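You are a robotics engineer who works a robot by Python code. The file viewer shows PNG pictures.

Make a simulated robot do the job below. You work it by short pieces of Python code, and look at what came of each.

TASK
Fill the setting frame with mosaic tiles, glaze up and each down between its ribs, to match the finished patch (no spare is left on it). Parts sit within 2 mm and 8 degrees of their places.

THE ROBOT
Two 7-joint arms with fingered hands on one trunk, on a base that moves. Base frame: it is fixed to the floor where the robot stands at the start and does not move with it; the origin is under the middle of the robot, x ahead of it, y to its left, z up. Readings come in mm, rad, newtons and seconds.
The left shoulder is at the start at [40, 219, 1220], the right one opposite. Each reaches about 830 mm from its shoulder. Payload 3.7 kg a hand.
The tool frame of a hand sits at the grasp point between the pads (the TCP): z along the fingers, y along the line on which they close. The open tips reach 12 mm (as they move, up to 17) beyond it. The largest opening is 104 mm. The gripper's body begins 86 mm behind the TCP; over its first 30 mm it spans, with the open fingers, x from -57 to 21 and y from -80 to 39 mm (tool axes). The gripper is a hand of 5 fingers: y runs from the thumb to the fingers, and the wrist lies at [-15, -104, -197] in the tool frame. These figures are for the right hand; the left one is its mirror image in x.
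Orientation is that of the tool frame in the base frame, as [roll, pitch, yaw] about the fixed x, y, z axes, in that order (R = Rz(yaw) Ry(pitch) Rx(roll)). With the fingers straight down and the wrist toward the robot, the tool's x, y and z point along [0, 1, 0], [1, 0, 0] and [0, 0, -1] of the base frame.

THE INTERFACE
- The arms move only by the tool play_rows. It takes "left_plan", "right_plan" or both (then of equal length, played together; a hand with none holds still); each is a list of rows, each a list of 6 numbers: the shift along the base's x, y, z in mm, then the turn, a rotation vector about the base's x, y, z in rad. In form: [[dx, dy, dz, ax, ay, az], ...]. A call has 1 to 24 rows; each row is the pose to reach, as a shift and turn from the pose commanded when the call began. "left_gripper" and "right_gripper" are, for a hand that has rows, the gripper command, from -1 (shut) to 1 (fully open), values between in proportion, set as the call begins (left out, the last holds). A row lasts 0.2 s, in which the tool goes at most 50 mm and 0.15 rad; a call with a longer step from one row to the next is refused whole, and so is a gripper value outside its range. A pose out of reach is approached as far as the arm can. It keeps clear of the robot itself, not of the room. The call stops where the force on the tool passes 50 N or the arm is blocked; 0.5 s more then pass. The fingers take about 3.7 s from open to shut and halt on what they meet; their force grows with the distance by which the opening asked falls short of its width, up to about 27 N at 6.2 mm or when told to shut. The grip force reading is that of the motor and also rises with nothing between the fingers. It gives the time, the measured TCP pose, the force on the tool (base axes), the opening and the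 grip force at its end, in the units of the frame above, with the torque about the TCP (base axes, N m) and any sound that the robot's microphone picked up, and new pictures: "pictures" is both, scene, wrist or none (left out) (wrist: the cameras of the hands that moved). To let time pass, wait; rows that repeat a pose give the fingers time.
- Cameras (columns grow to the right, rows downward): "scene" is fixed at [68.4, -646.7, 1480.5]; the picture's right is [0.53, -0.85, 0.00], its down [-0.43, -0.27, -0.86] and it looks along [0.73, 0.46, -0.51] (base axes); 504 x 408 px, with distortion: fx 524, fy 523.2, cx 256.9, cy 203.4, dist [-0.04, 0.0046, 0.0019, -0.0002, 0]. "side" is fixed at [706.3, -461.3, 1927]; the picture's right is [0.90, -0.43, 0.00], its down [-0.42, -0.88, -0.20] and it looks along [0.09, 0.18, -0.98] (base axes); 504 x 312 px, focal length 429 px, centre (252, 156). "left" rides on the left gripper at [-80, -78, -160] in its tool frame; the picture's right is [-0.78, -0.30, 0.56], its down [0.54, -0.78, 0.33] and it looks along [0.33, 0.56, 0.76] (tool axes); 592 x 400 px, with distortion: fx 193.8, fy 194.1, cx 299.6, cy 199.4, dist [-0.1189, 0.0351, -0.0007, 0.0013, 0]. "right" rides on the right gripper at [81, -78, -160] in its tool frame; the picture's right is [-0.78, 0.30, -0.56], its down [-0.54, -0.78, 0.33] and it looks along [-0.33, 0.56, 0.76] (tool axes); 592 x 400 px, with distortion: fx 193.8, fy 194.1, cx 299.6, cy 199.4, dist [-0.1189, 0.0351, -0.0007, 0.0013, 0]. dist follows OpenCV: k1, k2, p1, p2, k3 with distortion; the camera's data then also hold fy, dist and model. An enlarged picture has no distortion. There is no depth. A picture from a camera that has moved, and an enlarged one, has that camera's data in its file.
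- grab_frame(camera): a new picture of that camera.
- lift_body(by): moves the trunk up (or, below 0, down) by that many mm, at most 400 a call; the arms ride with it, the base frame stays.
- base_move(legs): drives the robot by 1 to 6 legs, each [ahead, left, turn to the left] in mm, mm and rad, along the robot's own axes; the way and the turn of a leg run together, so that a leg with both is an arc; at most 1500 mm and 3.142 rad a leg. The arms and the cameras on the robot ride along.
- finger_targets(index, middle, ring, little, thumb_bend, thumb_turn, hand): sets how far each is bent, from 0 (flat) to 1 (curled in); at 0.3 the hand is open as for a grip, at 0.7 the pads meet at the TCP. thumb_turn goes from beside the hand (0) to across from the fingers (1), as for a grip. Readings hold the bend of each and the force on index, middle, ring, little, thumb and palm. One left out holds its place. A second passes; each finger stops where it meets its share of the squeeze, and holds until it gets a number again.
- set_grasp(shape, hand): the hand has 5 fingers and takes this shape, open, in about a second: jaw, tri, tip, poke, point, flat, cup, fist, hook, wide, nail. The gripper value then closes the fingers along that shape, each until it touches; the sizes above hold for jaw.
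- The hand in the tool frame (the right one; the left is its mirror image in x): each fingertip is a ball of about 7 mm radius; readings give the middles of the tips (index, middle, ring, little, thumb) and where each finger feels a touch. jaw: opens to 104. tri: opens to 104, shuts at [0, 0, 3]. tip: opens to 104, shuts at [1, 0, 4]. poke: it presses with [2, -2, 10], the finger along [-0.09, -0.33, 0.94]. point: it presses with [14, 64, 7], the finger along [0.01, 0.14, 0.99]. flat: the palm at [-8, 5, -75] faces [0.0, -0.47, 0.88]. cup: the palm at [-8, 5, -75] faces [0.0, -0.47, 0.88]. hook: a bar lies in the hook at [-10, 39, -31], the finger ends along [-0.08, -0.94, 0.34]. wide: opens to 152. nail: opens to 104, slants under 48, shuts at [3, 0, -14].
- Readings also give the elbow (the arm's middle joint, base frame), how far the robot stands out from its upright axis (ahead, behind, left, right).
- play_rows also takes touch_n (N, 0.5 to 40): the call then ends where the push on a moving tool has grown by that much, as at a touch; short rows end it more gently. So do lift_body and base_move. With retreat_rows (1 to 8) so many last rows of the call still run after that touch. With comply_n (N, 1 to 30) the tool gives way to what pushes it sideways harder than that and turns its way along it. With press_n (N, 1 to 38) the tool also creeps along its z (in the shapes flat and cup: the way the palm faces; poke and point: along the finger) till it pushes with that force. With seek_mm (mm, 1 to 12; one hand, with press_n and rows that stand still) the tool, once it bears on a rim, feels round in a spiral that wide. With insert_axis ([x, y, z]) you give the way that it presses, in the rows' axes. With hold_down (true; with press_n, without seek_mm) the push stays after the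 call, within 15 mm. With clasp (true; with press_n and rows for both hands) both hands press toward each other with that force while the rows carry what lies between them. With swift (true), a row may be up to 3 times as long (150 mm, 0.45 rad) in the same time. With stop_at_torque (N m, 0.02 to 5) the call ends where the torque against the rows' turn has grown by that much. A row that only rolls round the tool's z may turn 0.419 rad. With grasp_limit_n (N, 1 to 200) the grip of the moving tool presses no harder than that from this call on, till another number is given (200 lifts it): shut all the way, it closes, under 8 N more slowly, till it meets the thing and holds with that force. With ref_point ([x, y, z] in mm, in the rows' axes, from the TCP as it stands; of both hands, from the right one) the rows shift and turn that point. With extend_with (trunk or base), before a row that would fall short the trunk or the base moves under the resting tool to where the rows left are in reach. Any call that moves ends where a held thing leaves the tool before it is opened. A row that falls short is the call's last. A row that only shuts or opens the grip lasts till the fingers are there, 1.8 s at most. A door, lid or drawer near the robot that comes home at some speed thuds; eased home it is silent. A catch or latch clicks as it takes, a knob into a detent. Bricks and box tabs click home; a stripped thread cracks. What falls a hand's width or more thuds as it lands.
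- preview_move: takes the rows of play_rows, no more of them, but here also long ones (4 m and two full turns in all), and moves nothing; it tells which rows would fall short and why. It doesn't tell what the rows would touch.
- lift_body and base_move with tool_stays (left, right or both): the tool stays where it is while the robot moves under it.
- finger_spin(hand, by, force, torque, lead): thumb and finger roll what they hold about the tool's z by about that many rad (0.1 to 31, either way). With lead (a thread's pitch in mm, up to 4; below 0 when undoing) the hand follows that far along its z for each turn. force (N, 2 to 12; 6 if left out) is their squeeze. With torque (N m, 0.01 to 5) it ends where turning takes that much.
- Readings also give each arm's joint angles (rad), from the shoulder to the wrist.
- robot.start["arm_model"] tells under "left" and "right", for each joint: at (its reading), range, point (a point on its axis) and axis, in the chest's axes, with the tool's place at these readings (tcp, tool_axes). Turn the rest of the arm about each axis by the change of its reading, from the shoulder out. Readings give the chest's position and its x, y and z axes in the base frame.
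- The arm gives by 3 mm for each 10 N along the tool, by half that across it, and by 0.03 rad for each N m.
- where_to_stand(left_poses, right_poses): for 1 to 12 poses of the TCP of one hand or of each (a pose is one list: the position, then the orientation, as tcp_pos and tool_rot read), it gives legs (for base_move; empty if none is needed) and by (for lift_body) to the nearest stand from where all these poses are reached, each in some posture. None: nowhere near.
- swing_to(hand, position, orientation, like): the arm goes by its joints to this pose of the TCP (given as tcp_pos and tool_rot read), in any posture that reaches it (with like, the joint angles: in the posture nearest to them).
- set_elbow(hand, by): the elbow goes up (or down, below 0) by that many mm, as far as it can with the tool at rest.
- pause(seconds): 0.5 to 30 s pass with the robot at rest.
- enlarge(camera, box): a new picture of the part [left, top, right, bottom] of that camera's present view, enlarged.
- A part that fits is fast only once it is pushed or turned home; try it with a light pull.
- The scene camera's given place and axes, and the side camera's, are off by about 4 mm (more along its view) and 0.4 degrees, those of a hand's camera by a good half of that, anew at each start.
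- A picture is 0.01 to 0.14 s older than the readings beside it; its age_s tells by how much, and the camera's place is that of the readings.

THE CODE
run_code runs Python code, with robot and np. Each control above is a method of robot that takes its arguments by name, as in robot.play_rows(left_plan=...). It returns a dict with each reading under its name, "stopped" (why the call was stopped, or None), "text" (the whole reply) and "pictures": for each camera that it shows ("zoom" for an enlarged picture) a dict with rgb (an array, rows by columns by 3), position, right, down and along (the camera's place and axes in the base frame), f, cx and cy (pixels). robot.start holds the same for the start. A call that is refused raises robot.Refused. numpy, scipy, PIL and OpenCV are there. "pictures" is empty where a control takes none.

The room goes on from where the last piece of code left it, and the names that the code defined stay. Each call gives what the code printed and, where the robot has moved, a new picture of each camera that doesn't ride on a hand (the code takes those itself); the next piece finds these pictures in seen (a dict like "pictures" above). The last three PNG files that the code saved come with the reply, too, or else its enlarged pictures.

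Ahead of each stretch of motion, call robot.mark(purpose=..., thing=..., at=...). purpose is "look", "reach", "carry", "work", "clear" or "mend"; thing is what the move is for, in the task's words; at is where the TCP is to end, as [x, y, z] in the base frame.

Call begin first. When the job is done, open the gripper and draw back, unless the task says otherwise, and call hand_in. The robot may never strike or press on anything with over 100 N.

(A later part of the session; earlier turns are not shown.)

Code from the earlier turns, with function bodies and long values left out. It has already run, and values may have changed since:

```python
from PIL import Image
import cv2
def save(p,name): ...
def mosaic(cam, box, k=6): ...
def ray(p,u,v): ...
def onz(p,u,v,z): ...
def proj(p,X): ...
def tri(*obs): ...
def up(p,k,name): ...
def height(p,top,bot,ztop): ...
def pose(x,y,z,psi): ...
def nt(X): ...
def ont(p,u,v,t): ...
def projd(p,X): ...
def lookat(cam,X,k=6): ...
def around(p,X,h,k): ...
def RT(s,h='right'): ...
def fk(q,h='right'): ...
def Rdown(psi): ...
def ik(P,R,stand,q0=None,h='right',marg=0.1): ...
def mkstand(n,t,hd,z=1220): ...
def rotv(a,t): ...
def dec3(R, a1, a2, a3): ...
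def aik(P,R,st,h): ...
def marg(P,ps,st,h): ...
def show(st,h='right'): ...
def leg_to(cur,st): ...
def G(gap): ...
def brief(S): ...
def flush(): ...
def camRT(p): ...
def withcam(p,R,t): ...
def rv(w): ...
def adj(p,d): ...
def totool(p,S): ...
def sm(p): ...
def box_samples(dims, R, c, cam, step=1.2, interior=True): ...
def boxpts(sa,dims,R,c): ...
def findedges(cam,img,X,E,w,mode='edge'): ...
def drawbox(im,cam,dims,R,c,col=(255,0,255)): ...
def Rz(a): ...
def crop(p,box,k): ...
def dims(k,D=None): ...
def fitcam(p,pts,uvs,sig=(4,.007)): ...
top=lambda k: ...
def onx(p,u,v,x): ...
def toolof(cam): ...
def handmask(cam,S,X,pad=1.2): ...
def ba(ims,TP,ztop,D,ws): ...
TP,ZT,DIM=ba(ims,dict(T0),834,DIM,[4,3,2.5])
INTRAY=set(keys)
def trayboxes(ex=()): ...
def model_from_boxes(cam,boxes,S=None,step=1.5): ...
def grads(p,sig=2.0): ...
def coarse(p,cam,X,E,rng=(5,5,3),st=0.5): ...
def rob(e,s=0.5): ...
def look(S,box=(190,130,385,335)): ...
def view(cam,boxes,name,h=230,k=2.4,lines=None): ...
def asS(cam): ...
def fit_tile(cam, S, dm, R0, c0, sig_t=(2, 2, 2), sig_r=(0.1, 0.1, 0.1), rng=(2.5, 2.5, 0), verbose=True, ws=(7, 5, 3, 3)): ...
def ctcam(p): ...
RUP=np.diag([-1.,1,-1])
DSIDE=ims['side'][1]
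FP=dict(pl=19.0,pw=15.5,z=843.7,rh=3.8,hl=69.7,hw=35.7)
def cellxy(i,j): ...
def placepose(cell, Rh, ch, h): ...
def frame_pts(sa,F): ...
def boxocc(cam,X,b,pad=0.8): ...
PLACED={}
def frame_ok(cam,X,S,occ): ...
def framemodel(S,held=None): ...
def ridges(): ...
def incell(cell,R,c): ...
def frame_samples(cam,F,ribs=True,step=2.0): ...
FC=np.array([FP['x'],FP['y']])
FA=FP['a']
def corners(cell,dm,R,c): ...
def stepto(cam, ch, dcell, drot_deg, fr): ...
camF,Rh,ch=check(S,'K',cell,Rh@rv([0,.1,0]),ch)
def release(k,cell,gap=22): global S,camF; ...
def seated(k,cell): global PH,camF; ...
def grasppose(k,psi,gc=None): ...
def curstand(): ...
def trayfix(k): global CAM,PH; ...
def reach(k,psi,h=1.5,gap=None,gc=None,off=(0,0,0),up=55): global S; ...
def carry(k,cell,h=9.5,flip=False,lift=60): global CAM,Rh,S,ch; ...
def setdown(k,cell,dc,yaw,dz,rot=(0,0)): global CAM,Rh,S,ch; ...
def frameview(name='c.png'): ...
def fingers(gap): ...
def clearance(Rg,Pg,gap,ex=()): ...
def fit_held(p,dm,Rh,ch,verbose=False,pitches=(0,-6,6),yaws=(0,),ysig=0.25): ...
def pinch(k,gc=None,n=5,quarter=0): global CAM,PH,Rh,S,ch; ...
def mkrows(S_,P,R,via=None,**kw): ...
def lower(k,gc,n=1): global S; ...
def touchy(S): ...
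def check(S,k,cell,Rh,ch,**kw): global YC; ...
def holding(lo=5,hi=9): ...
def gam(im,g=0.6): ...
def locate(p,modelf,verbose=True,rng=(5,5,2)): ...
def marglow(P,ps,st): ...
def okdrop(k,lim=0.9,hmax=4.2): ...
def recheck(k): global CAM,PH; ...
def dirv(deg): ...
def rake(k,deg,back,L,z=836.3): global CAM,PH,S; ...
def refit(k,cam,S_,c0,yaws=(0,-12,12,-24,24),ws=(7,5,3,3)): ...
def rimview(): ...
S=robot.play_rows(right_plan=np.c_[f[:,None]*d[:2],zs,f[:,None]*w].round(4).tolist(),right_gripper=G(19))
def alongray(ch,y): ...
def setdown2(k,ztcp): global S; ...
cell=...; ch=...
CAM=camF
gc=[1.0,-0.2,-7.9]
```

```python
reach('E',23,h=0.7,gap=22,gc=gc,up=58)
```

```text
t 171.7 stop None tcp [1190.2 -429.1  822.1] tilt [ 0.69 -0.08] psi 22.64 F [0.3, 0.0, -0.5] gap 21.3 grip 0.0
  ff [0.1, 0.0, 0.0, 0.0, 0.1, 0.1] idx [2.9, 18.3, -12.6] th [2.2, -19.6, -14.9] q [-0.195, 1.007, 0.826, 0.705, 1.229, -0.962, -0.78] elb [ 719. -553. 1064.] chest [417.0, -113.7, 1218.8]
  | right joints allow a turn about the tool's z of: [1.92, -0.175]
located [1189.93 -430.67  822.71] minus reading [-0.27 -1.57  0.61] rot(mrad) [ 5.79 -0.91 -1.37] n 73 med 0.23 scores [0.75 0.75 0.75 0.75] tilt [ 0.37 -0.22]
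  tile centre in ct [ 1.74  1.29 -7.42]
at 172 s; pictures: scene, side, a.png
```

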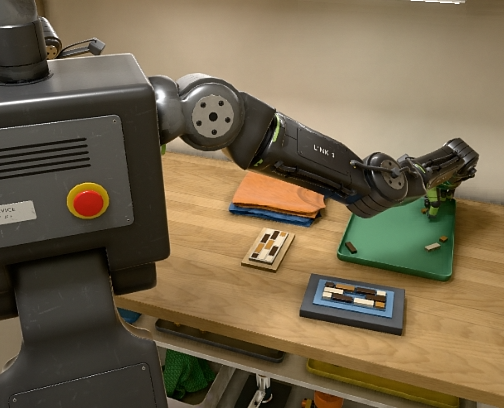

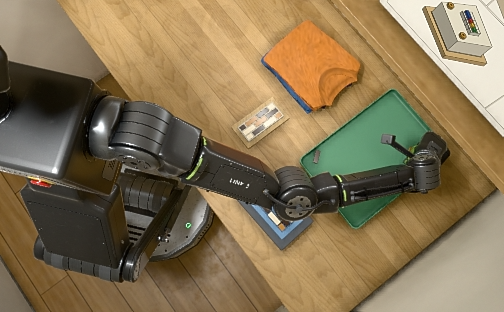

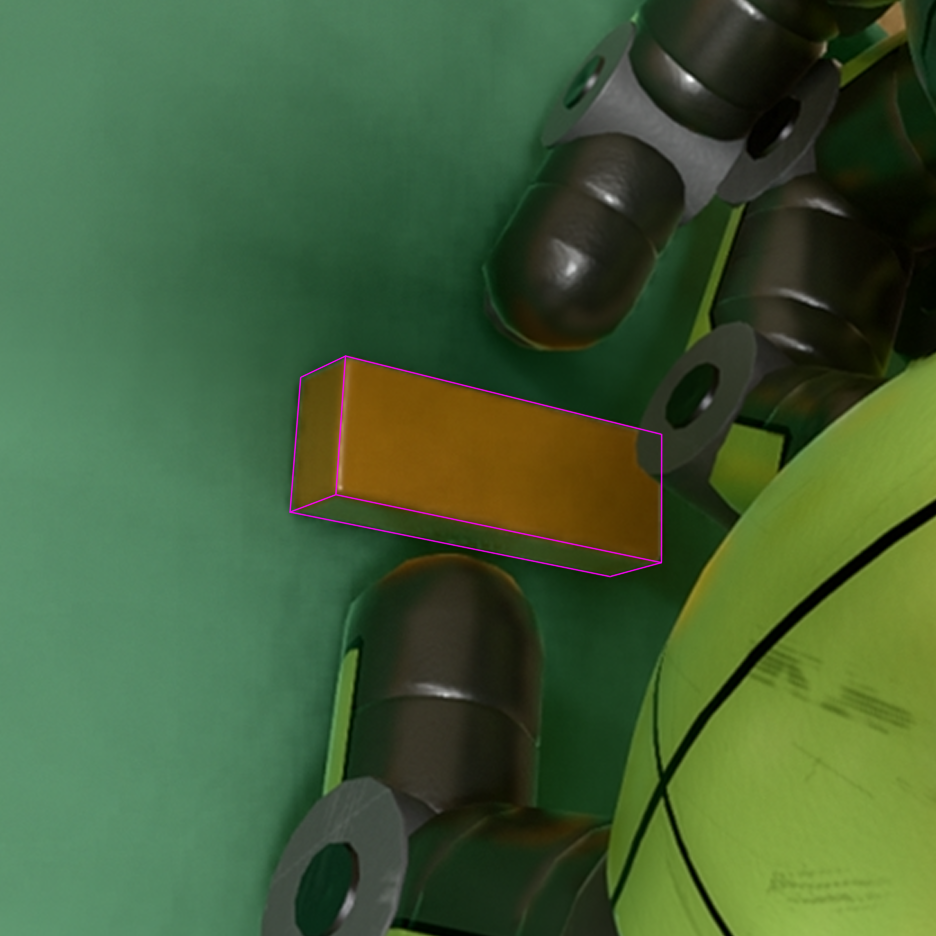

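```python
YC=-2.0;pinch('E',[1.0,-0.5,-7.9]);print(holding(),ch)
frameview('c.png')
```

```text
t 173.1 stop None tcp [1191.2 -427.   823.4] tilt [ 0.69 -0.08] psi 22.64 F [-0.2, -0.2, 2.1] gap 6.1 grip 4.7
  ff [4.6, 0.1, 0.1, 0.0, 4.9, 0.1] idx [4.1, 9.1, -13.2] th [2.9, -13.7, -15.2] q [-0.182, 1.009, 0.815, 0.696, 1.227, -0.96, -0.782] elb [ 722. -552. 1064.] chest [416.7, -113.6, 1218.8]
  | right_touch: [[0.1, 3.4, -8.4], -, -, -, [0.8, -8.7, -9.0]]
  | right joints allow a turn about the tool's z of: [1.92, -0.175]
  held: centre [ 0.31 -2.03 -7.69] rot [-0.07 -1.06  3.59] score 0.84 [0.84, 0.83, 0.83, 0.83]
True [ 0.31 -2.03 -7.69]
at 173 s; pictures: scene, side, a.png, c.png
```

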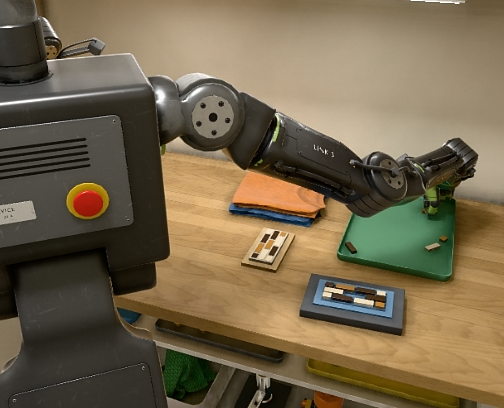

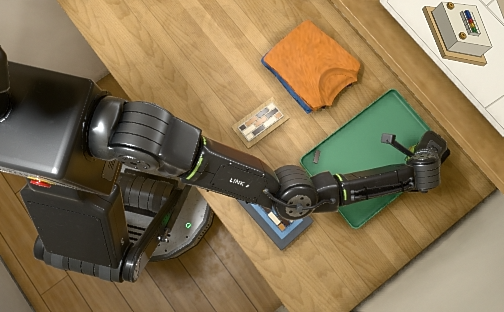

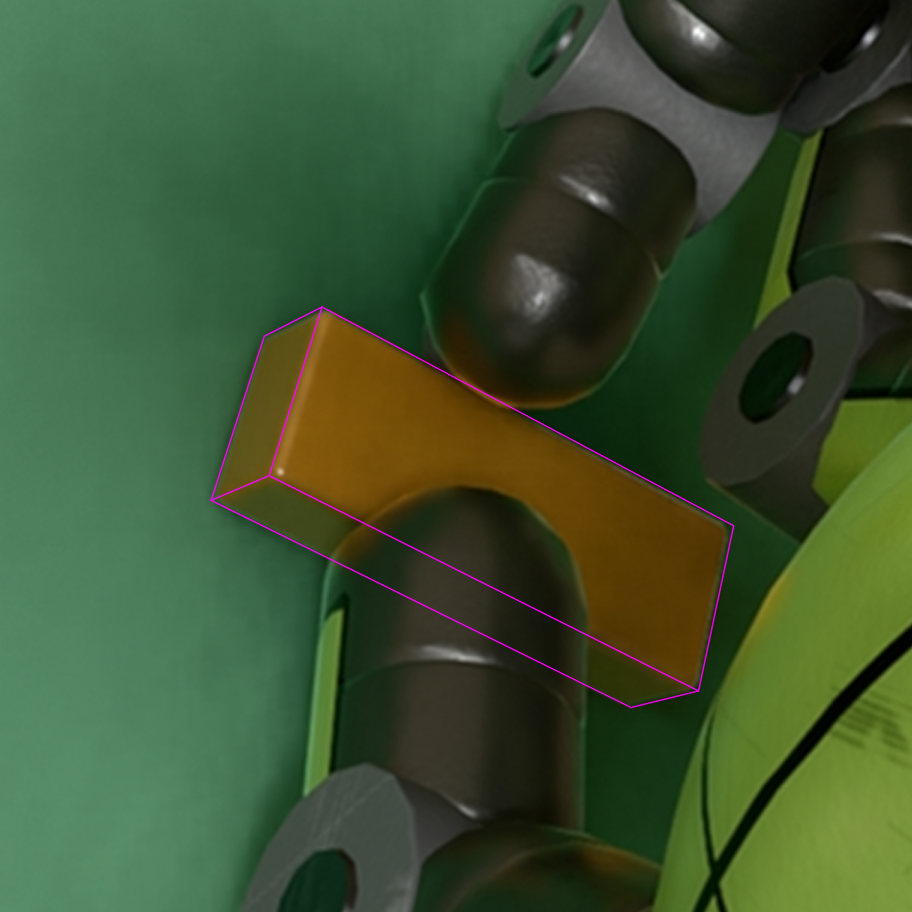

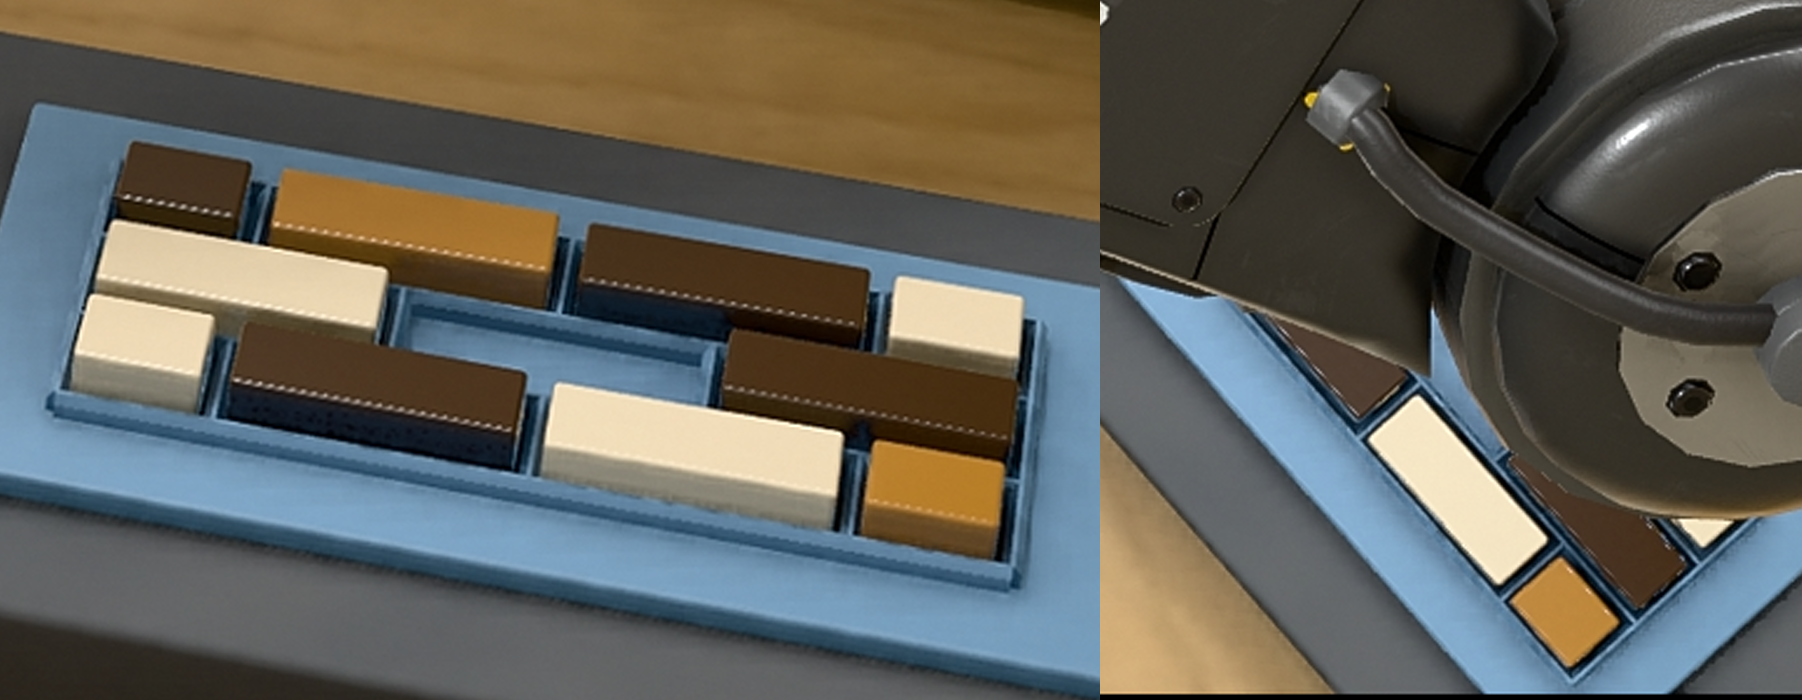

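```python
ch=np.array([ch[0],-2,-7.6]);Rh=RUP@Rz(np.radians(2.5));cell=(0,0);carry('E',cell,h=14)
```

```text
t 177.9 stop None tcp [ 790.6 -401.5  855.8] tilt [ 0.39 -0.02] psi 13.53 F [0.3, 0.3, 0.6] gap 5.8 grip 5.5
  ff [4.6, 0.0, 0.0, 0.1, 4.6, 0.1] idx [4.1, 9.1, -13.2] th [2.9, -13.7, -15.2] q [-1.15, -0.185, 1.148, 2.286, 1.138, -0.874, -0.344] elb [ 312. -485. 1083.] chest [413.3, -113.4, 1219.4]
  | right_touch: [[-0.1, 4.1, -7.8], -, -, -, [-2.0, -7.9, -6.6]]
  | right joints allow a turn about the tool's z of: [0.175, -3.316]
  YC -1.9500000000000002
  held: centre [ 0.21 -1.98 -7.3 ] rot [ 0.3  -2.89  4.77] score 0.69 [0.68, 0.68, 0.67, 0.67]
located [ 790.69 -403.25  854.11] minus reading [ 0.09 -1.75 -1.69] rot(mrad) [ 7.64 -1.49 -0.72] n 129 med 0.13 scores [0.78 0.77 0.77 0.77] tilt [-0.08 -0.18]
  in cell [-0.92  0.49 13.5 ] [ 0.1  -3.04  2.24]
[[-0.45 -0.16 12.59]
 [-0.92 -0.17 12.6 ]
 [-0.52  1.18 14.41]
 [-0.99  1.17 14.42]]
at 178 s; pictures: scene, side, a.png
```

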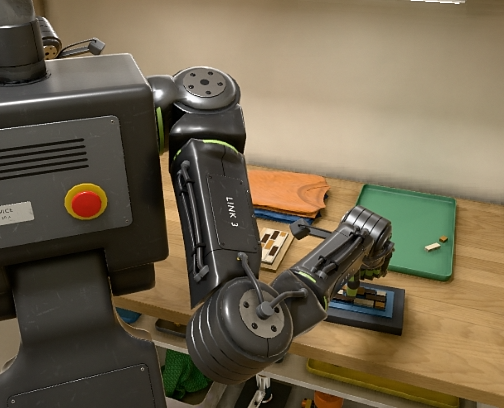

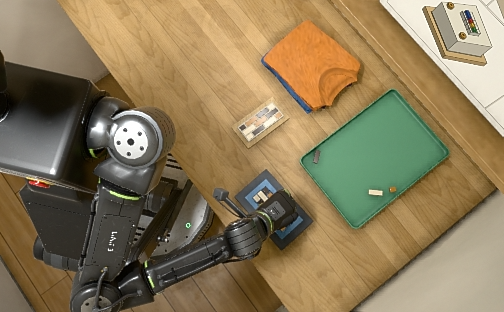

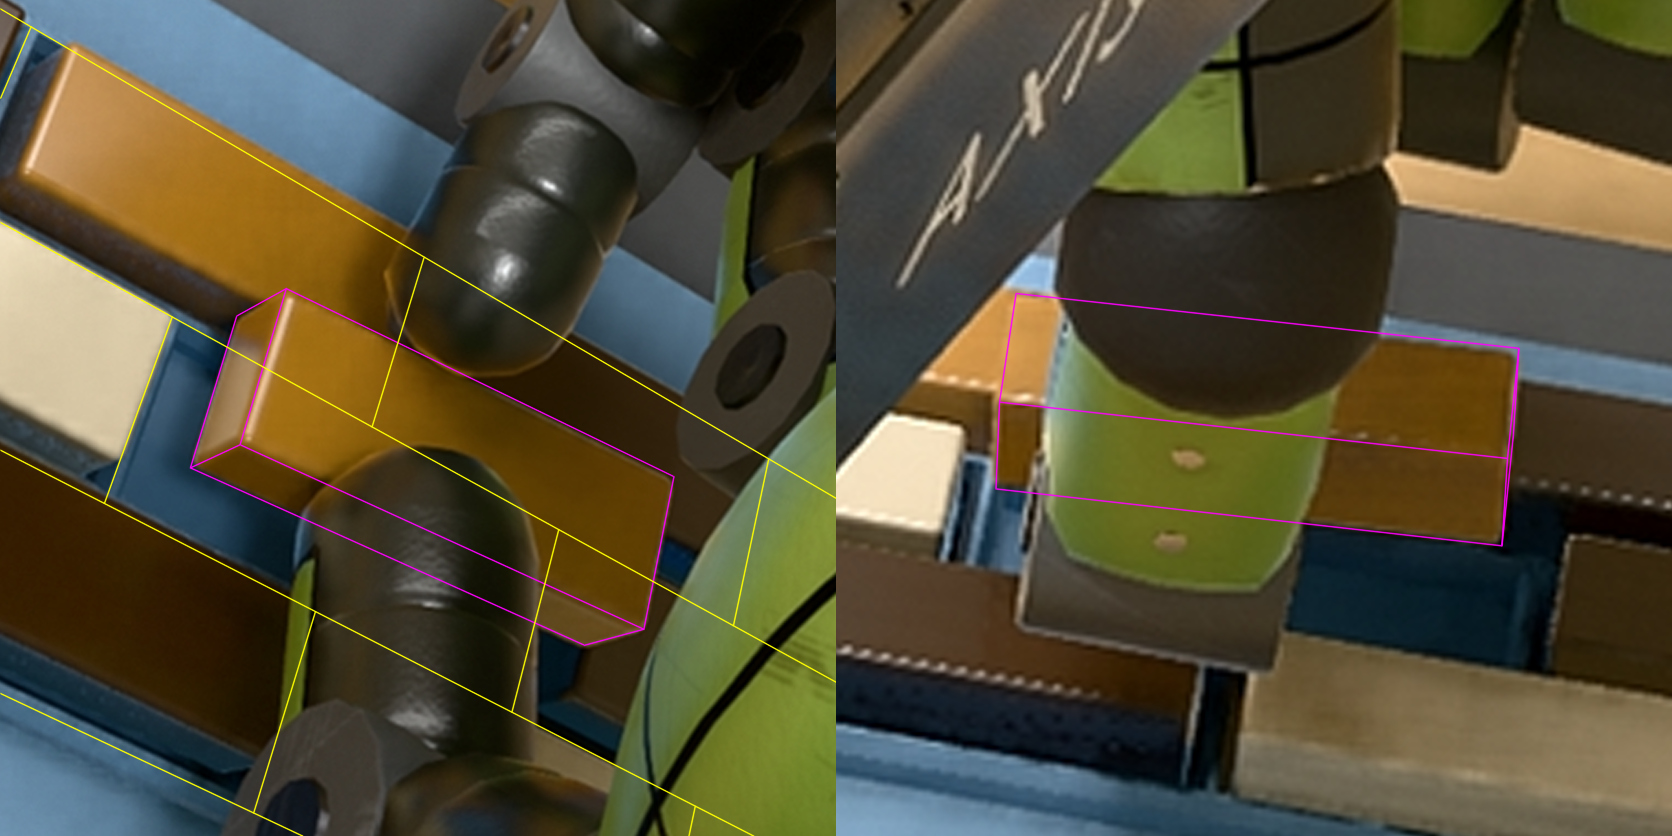

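```python
setdown2('E',843.8);print(okdrop('E'))
```

```text
[-0.92  0.49 13.5 ] [ 0.1  -3.04  2.24] [ 0.82 -0.5 ] 10.31373831228882
t 179.1 stop None tcp [ 790.6 -401.8  843.5] tilt [0.33 0.01] psi 11.36 F [-1.0, -0.1, 0.8] gap 5.9 grip 5.6
  ff [5.7, 0.0, 0.1, 0.0, 5.0, 0.1] idx [4.1, 9.1, -13.2] th [2.9, -13.7, -15.2] q [-1.148, -0.187, 1.115, 2.272, 1.089, -0.84, -0.298] elb [ 312. -485. 1084.] chest [413.2, -113.4, 1219.2]
  | right_touch: [[0.6, 4.8, -6.3], -, -, -, [-1.3, -7.9, -7.1]]
  | right joints allow a turn about the tool's z of: [0.175, -3.491]
located [ 790.64 -404.5   843.98] minus reading [ 0.04 -2.7   0.48] rot(mrad) [ 8.31 -1.54  0.76] n 119 med 0.11 scores [0.78 0.78 0.78 0.78] tilt [-0.11 -0.22]
  in cell [0.2  0.12 3.36] [ 0.01 -3.08  0.1 ]
[[0.44 0.09 2.45]
 [0.41 0.09 2.45]
 [0.39 0.15 4.29]
 [0.36 0.15 4.29]]
False
at 179 s; pictures: scene, side, b.png
```

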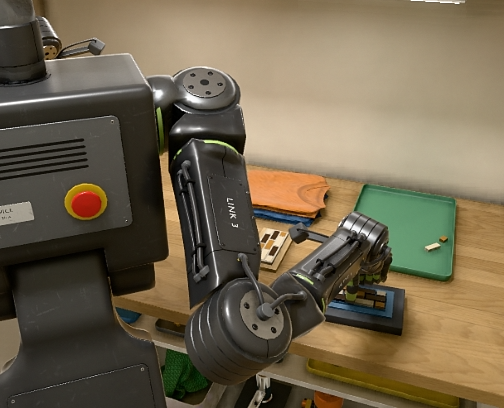

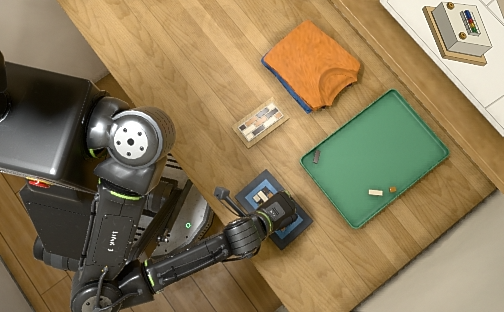

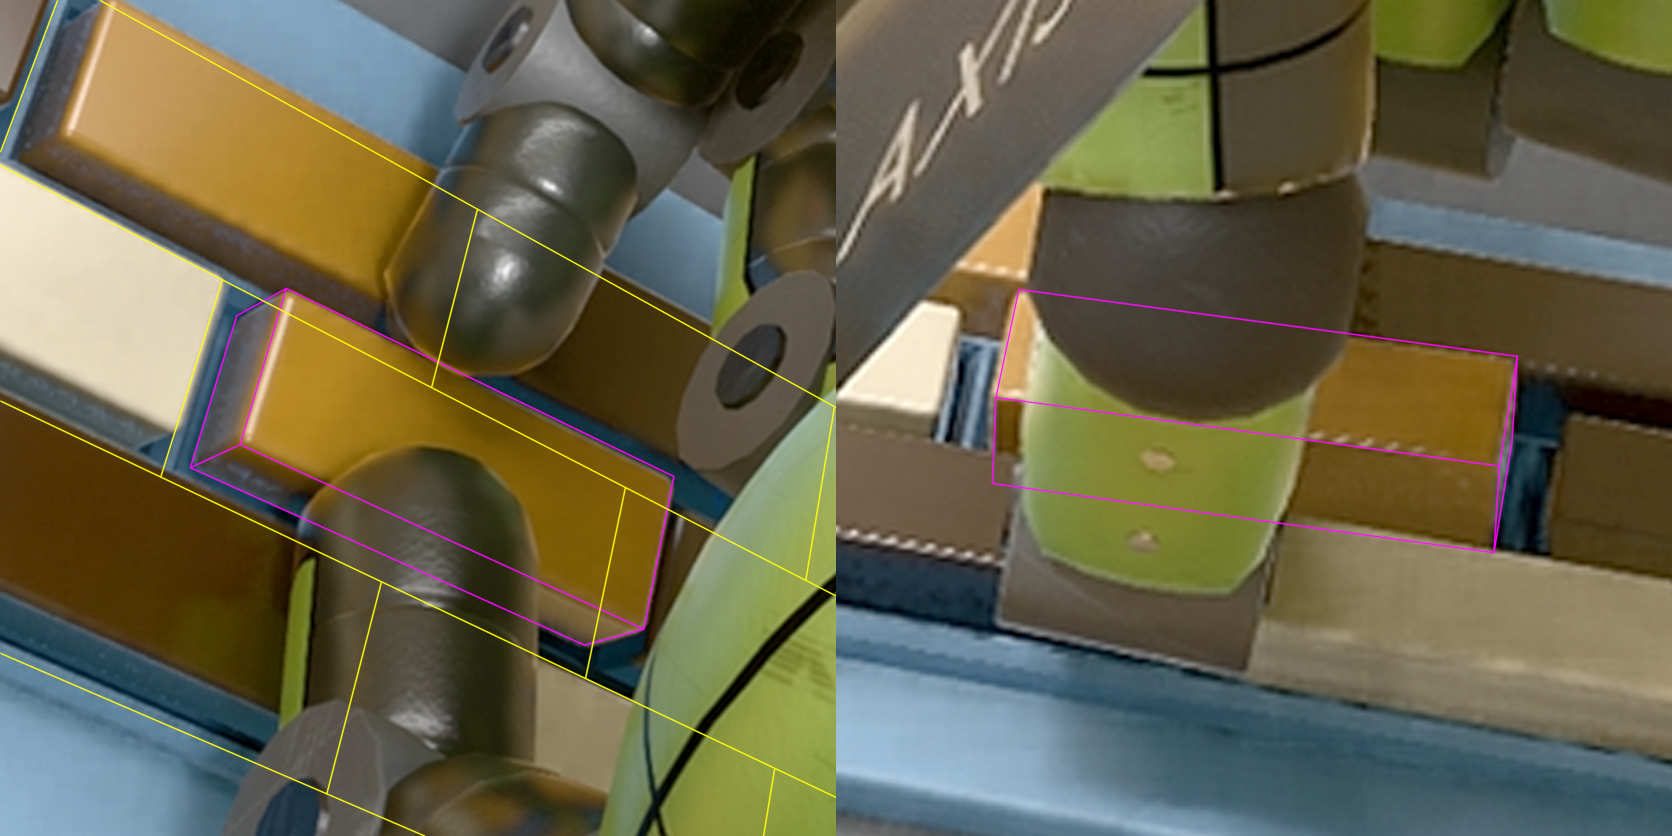

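```python
r=release('E',cell,gap=20);CAM=camF
```

```text
t 181.1 stop None tcp [ 790.9 -401.1  856.2] tilt [0.33 0.01] psi 11.36 F [-0.6, 0.0, 0.0] gap 21.0 grip 0.0
  ff [0.0, 0.0, 0.1, 0.1, 0.1, 0.1] idx [3.4, 18.0, -13.9] th [3.4, -18.4, -14.4] q [-1.171, -0.185, 1.138, 2.302, 1.105, -0.855, -0.276] elb [ 308. -487. 1091.] chest [413.2, -113.4, 1219.2]
  | right joints allow a turn about the tool's z of: [0.175, -3.316]
located [ 790.4  -403.98  855.78] minus reading [-0.5  -2.88 -0.42] rot(mrad) [ 7.27 -1.18 -1.2 ] n 118 med 0.12 scores [0.77 0.77 0.77 0.77] tilt [-0.21 -0.25]
  placed [-0.22  0.22  0.55] [-0.25 -0.7   1.92]
at 181 s; pictures: scene, side, a.png
```

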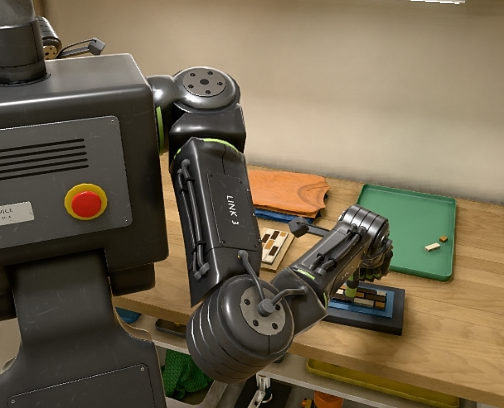

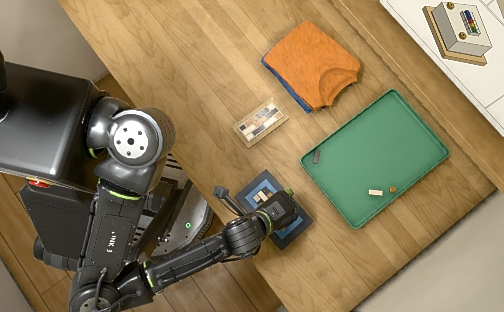

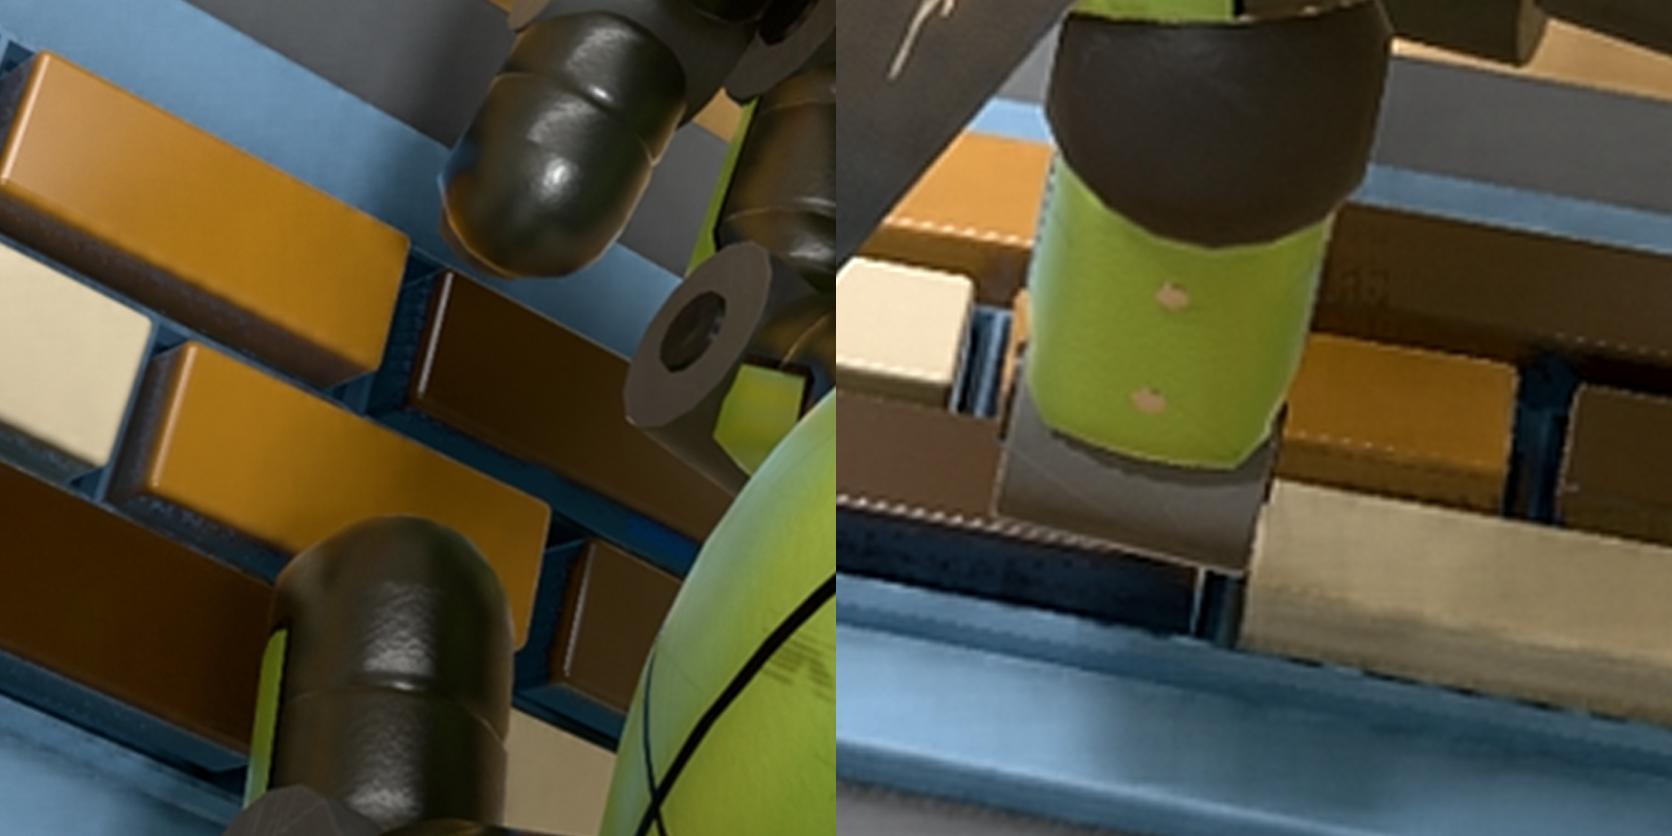

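```python
for d in ([0,0,140],[-40,-60,140],[-70,-110,140],[-90,-150,140]):
    print(d,robot.preview_move(right_plan=[[0,0,60,0,0,0],d+[0,0,0]])['text'][:260].split('\n')[0])
print(robot.start['arm_model']['right'].keys() if isinstance(robot.start['arm_model']['right'],dict) else None)
print(str(robot.start['arm_model']['right'])[:1200])
a=robot.enlarge(camera='side',box=[215,92,310,152])['pictures']['zoom']['rgb']
Image.fromarray(a).resize((1008,624),Image.LANCZOS).save('a.png')
print(PLACED.keys())
```

```text
[0, 0, 140] every row is in reach
[-40, -60, 140] every row is in reach
[-70, -110, 140] right hand would fall short: row 2 (row 2: the arm would meet the robot's body; short by 85.0 mm and 0.0 rad; another posture of the arm reaches the last pose; with extend_with the robot looks for a place from which the rows are in reach)
[-90, -150, 140] right hand would fall short: row 2 (row 2: the arm would meet the robot's body; short by 126.0 mm and 0.0 rad; another posture of the arm reaches the last pose; with extend_with the robot looks for a place from which the rows are in reach)
dict_keys(['at', 'range', 'point', 'axis', 'slides', 'tcp', 'tool_axes'])
{'at': [0.19914, 1.21108, 0.29985, 2.15147, 1.20655, -1.6078, 0.44017], 'range': [[-1.15192, 2.96706], [-0.40143, 2.56563], [-2.56563, 2.56563], [0.03491, 2.51327], [-2.86234, 2.86234], [-2.00713, 2.00713], [-3.00197, 3.00197]], 'point': [[37.4, -148.2, 1.0], [37.4, -216.7, 1.1], [44.1, -305.9, -31.6], [77.4, -515.9, -98.5], [153.6, -492.6, -45.3], [292.6, -407.5, 69.1], [325.8, -407.6, 25.3]], 'axis': [[0.0, -1.0, 0.002], [-0.9798, -0.0004, -0.2], [0.0704, -0.9367, -0.3431], [-0.4682, -0.3347, 0.8178], [0.6978, 0.4277, 0.5746], [0.3397, -0.9038, 0.2601], [0.6043, -0.0022, -0.7968]], 'slides': [False, False, False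, False, False, False, False], 'tcp': [397.6, -393.0, -127.9], 'tool_axes': [[-0.0002, 1.0, -0.0029], [1.0, 0.0002, 0.0031], [0.0031, -0.0029, -1.0]]}
dict_keys(['K', 'B', 'N', 'M', 'F', 'G', 'J', 'C', 'D', 'A', 'E'])
at 181 s; pictures: scene, side, a.png
```

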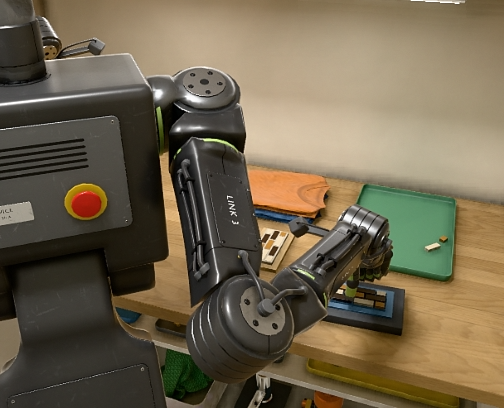

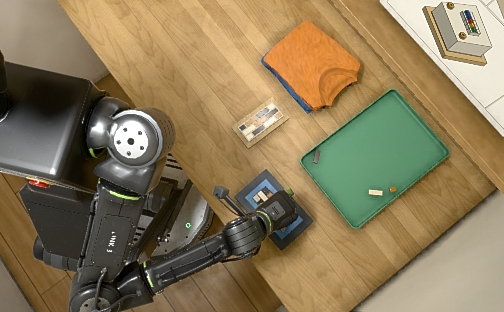

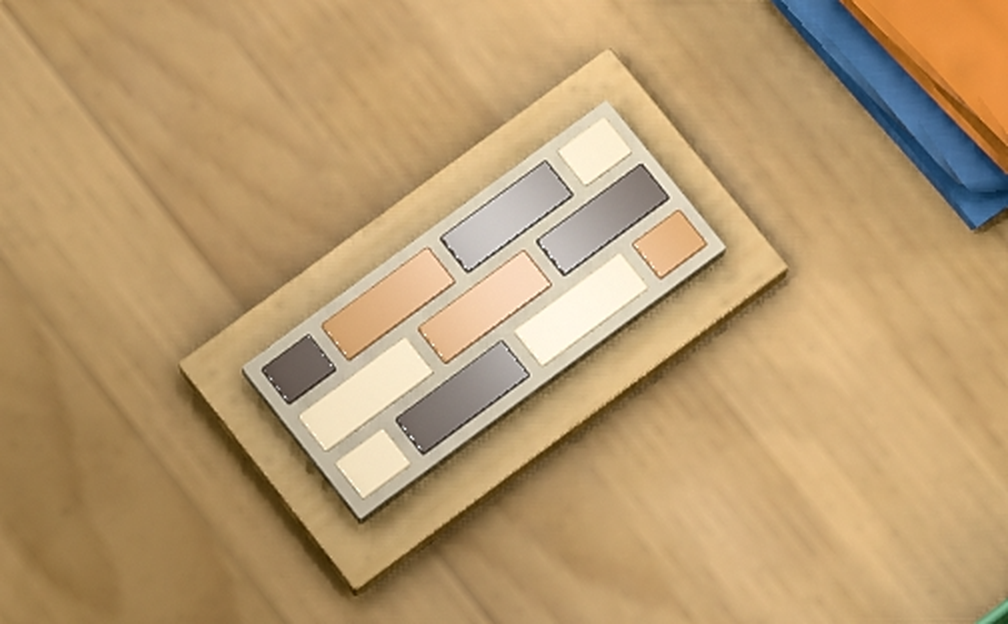

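```python
rows=[[0,0,10],[0,0,30],[-1,-3,56],[-3,-10,82],[-6,-19,104],[-9,-28,121],[-12,-35,132],[-14,-39,138],[-15,-40,140]]
rows=[r+[0,0,0] for r in rows]
t=robot.preview_move(right_plan=rows)['text'];print(t[:200])
if t.startswith('every'):
    robot.mark(purpose='clear',thing='setting frame',at=(RT(S)[1]+rows[-1][:3]).round().tolist())
    S=robot.play_rows(right_plan=rows,right_gripper=1,pictures='wrist');brief(S)
    a,b=frameview('c.png')
    p=S['pictures']['right'];u,v=proj(p,np.r_[FC,848]);print(u,v)
    z=robot.enlarge(camera='right',box=[int(u-55),int(v-38),int(u+55),int(v+38)])['pictures']['zoom']
    Image.fromarray(z['rgb']).resize((1184,800),Image.LANCZOS).save('a.png')
```

```text
every row is in reach
right fingertips at the last pose, as now bent (base frame): [[793.0, -436.0, 1010.0], [773.0, -452.0, 1044.0], [773.0, -467.0, 1052.0], [773.0, -479.0, 1058.0], [756.0, -443.0, 
t 183.4 stop None tcp [ 775.8 -443.1  995. ] tilt [0.33 0.01] psi 11.36 F [0.3, 0.4, 0.9] gap 104.1 grip 0.1
  ff [0.0, 0.1, 0.0, 0.0, 0.0, 0.0] idx [-0.1, 57.9, 2.3] th [-0.2, -60.1, 2.4] q [-1.044, -0.141, 1.817, 2.365, 1.499, -1.424, -0.316] elb [ 329. -491. 1064.] chest [413.3, -113.5, 1219.6]
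  | right joints allow a turn about the tool's z of: [0.349, -1.571]
231.68366584783035 232.04375287588246
at 183 s; pictures: scene, side, c.png, a.png
```

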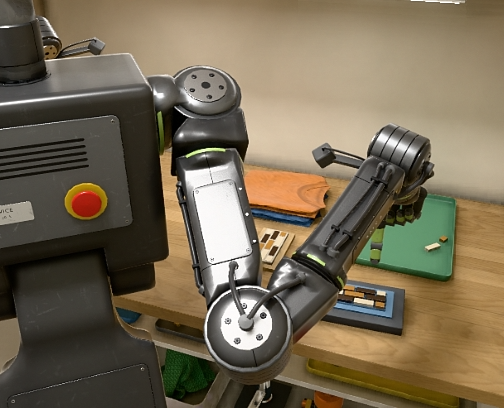

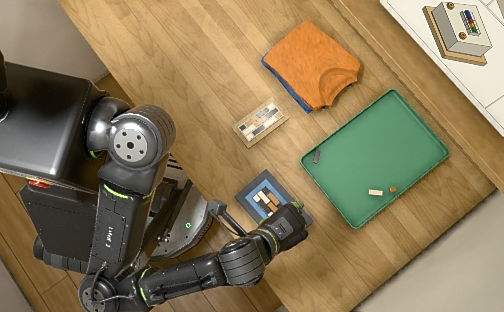

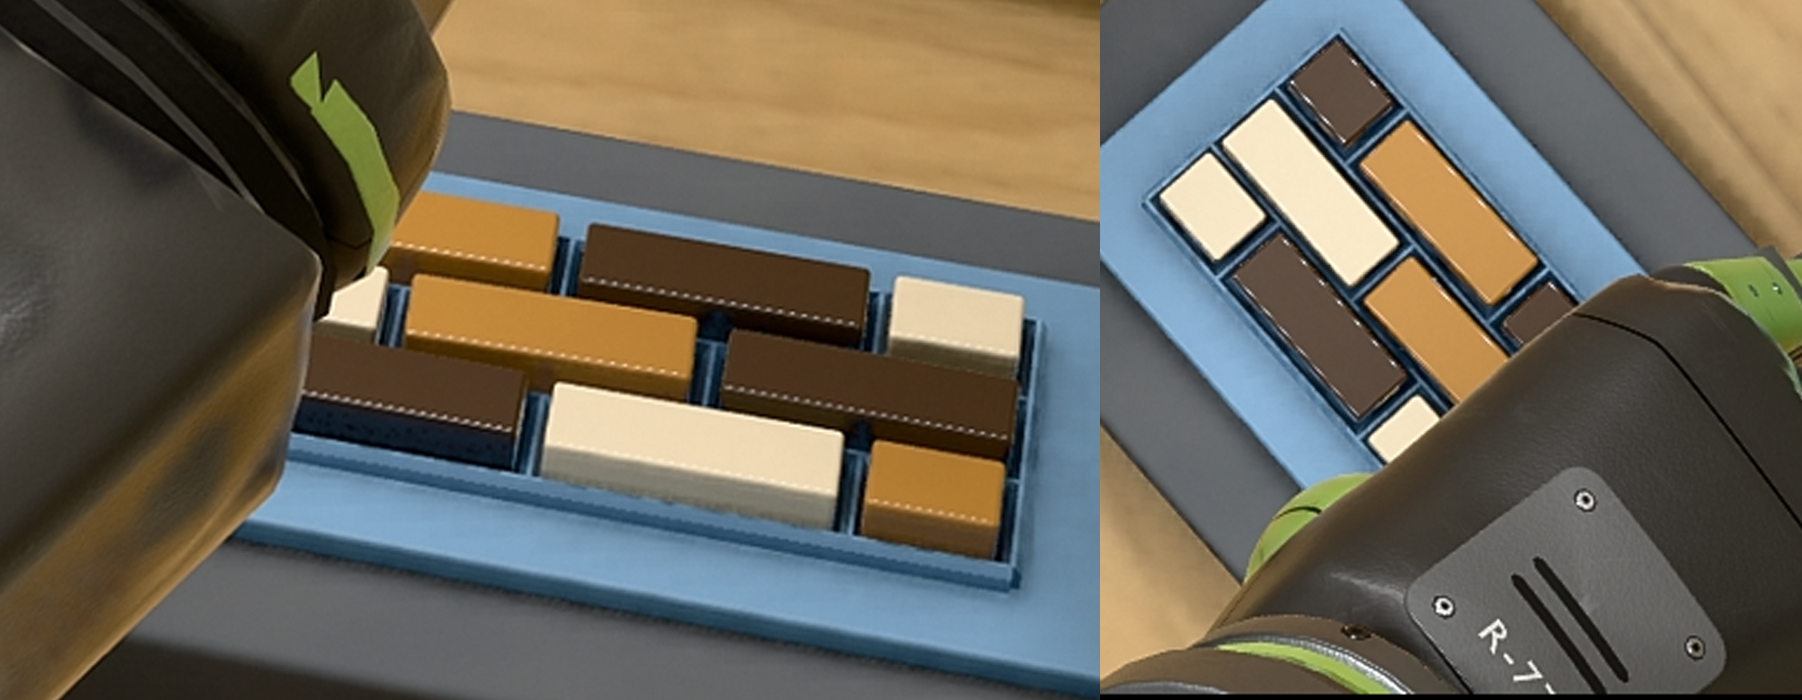

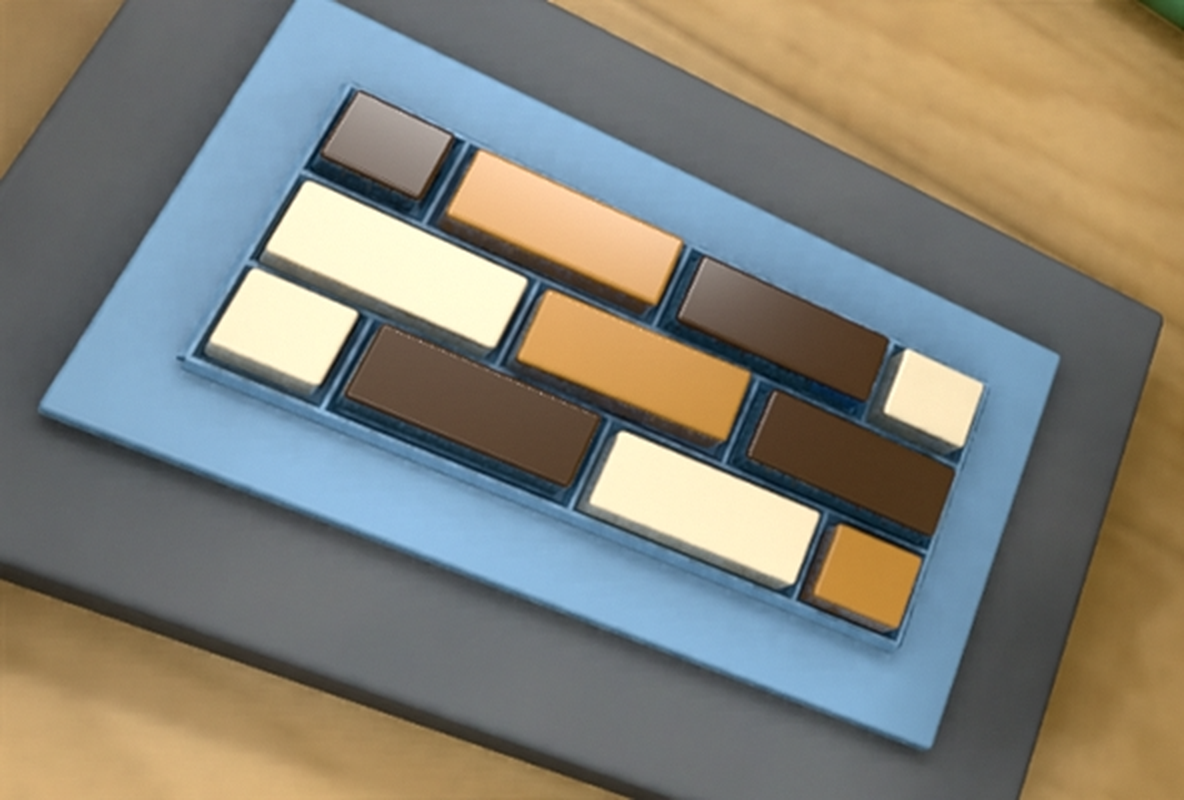

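```python
CELLS=dict(N=(-2.5,-1),B=(-1,-1),K=(1,-1),M=(2.5,-1),J=(-2,0),E=(0,0),C=(2,0),F=(-2.5,1),D=(-1,1),G=(1,1),A=(2.5,1))
PH=look(S,(175,190,290,275));camF=locate(PH,framemodel(S))
for k,c_ in CELLS.items():
    R0=Rz(FA);c0=np.r_[cellxy(*c_),FP['z']+DIM[3]/2]
    R,c=fit_tile(camF,None,dims(k),R0,c0,sig_t=(2,2,.5),rng=(1.5,1.5,0),verbose=False);out=[k,c_,'hand',*incell(c_,R,c)]
    if k in 'KMECGA':
        R,c=fit_tile(a,None,dims(k),R0,c0,sig_t=(2,2,.5),rng=(1.2,1.2,0),verbose=False);out+=['scene',*incell(c_,R,c)]
    else:
        R,c=fit_tile(b,None,dims(k),R0,c0,sig_t=(2,2,.3),sig_r=(.01,.01,.1),rng=(1.2,1.2,0),verbose=False,ws=(4,3,3));out+=['side',*incell(c_,R,c)]
    print(*out)
X=np.r_[TP['I'][:2],ZT];q=adj(robot.enlarge(camera='side',box=[270,85,504,232])['pictures']['zoom'],DSIDE)
im=q['rgb'].copy()
for dm,R,c in trayboxes(): drawbox(im,q,dm,R,c)
Image.fromarray(im).resize((1008,624),Image.LANCZOS).save('a.png')
```

```text
located [ 775.71 -444.65  995.86] minus reading [-0.09 -1.55  0.86] rot(mrad) [ 5.18 -1.03  0.27] n 338 med 0.19 scores [0.71 0.71 0.71 0.71] tilt [-0.02 -0.09]
N (-2.5, -1) hand [-0.19  0.42  0.35] [-0.13 -0.73 -0.2 ] side [-0.31  0.42  0.  ] [-0.   -0.    0.35]
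B (-1, -1) hand [ 0.89 -0.16  0.46] [-9.69 -2.67 -1.07] side [-1.13  0.31  0.  ] [-0.05  0.05  0.14]
K (1, -1) hand [-0.37 -0.49  0.38] [-2.61 -0.83  0.17] scene [-0.46 -0.18  0.27] [1.11 0.13 0.72]
M (2.5, -1) hand [-0.49 -0.5   0.1 ] [-1.79  0.23 -0.12] scene [-0.46 -0.04  0.04] [0.77 0.07 0.58]
J (-2, 0) hand [-0.07 -0.42  0.54] [-0.69 -0.76 -0.31] side [-0.19 -0.23 -0.  ] [ 0.04 -0.04 -0.15]
E (0, 0) hand [-0.25  0.02  0.16] [-2.73 -3.16  0.73] scene [-0.4   0.49  0.18] [0.13 0.16 2.11]
C (2, 0) hand [-0.01 -0.33  0.47] [-2.15 -0.13  0.45] scene [-0.19  0.21  0.1 ] [-0.7   0.46 -0.48]
F (-2.5, 1) hand [ 1.49 -0.1  -0.11] [-6.85 -2.13 -0.11] side [-1.05  1.04  0.  ] [-0.   -0.   -0.01]
D (-1, 1) hand [ 0.09 -0.07 -0.02] [-5.75 -0.91  0.41] side [-0.04  0.21 -0.  ] [ 0.04 -0.06  0.74]
G (1, 1) hand [0.12 0.02 0.37] [-3.94 -1.33 -0.38] scene [1.3  0.6  0.03] [-0.34  0.48  1.31]
A (2.5, 1) hand [-0.41  0.03  0.14] [-1.74  0.44  0.27] scene [-0.49  0.56  0.04] [0.45 0.95 2.2 ]
at 183 s; pictures: a.png
```

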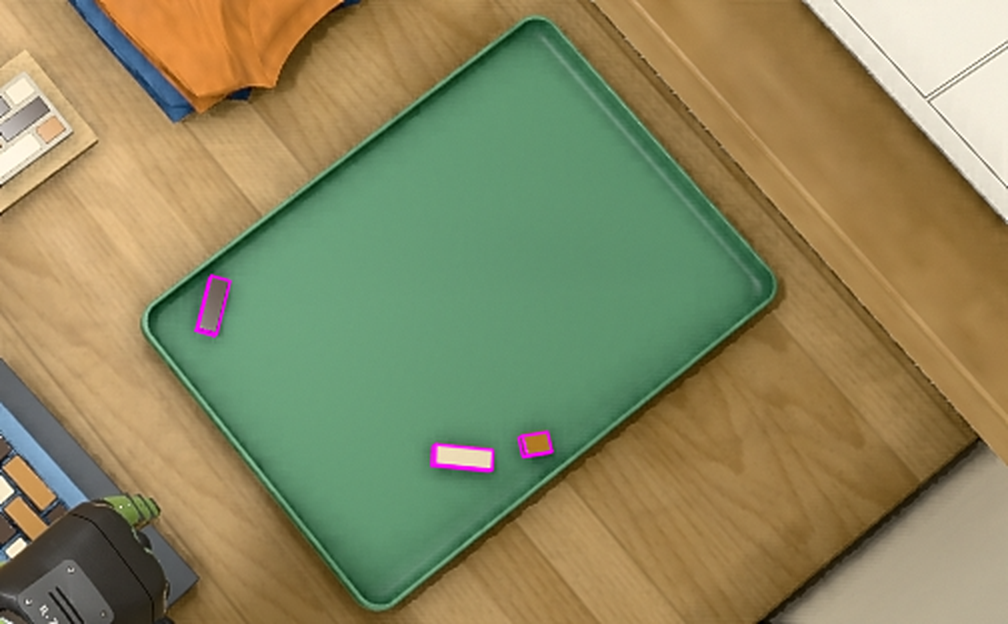

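```python
def topov(cam,box,k):
    q=crop(cam,box,k);im=np.ascontiguousarray(gam(q['rgb'],.7))
    for kk,c_ in CELLS.items():
        dm=dims(kk);c0=np.r_[cellxy(*c_),FP['z']+DIM[3]/2]
        P=np.array([c0+Rz(FA)@(np.array(s)*dm/2) for s in [(-1,-1,1),(1,-1,1),(1,1,1),(-1,1,1)]])
        cv2.polylines(im,[(proj(q,P)*16).round().astype(np.int32)],True,(255,0,255),1,cv2.LINE_AA,4)
    return im
X=np.r_[FC,850]
u,v=proj(camF,X);Image.fromarray(topov(camF,[u-250,v-175,u+230,v+185],3.2)).save('a.png')
u,v=proj(a,X);Image.fromarray(topov(a,[u-110,v-80,u+210,v+120],4.5)).save('b.png')
u,v=proj(b,X);Image.fromarray(topov(b,[u-140,v-145,u+70,v+65],4.5)).save('c.png')
```

```text
at 183 s; pictures: a.png, b.png, c.png
```

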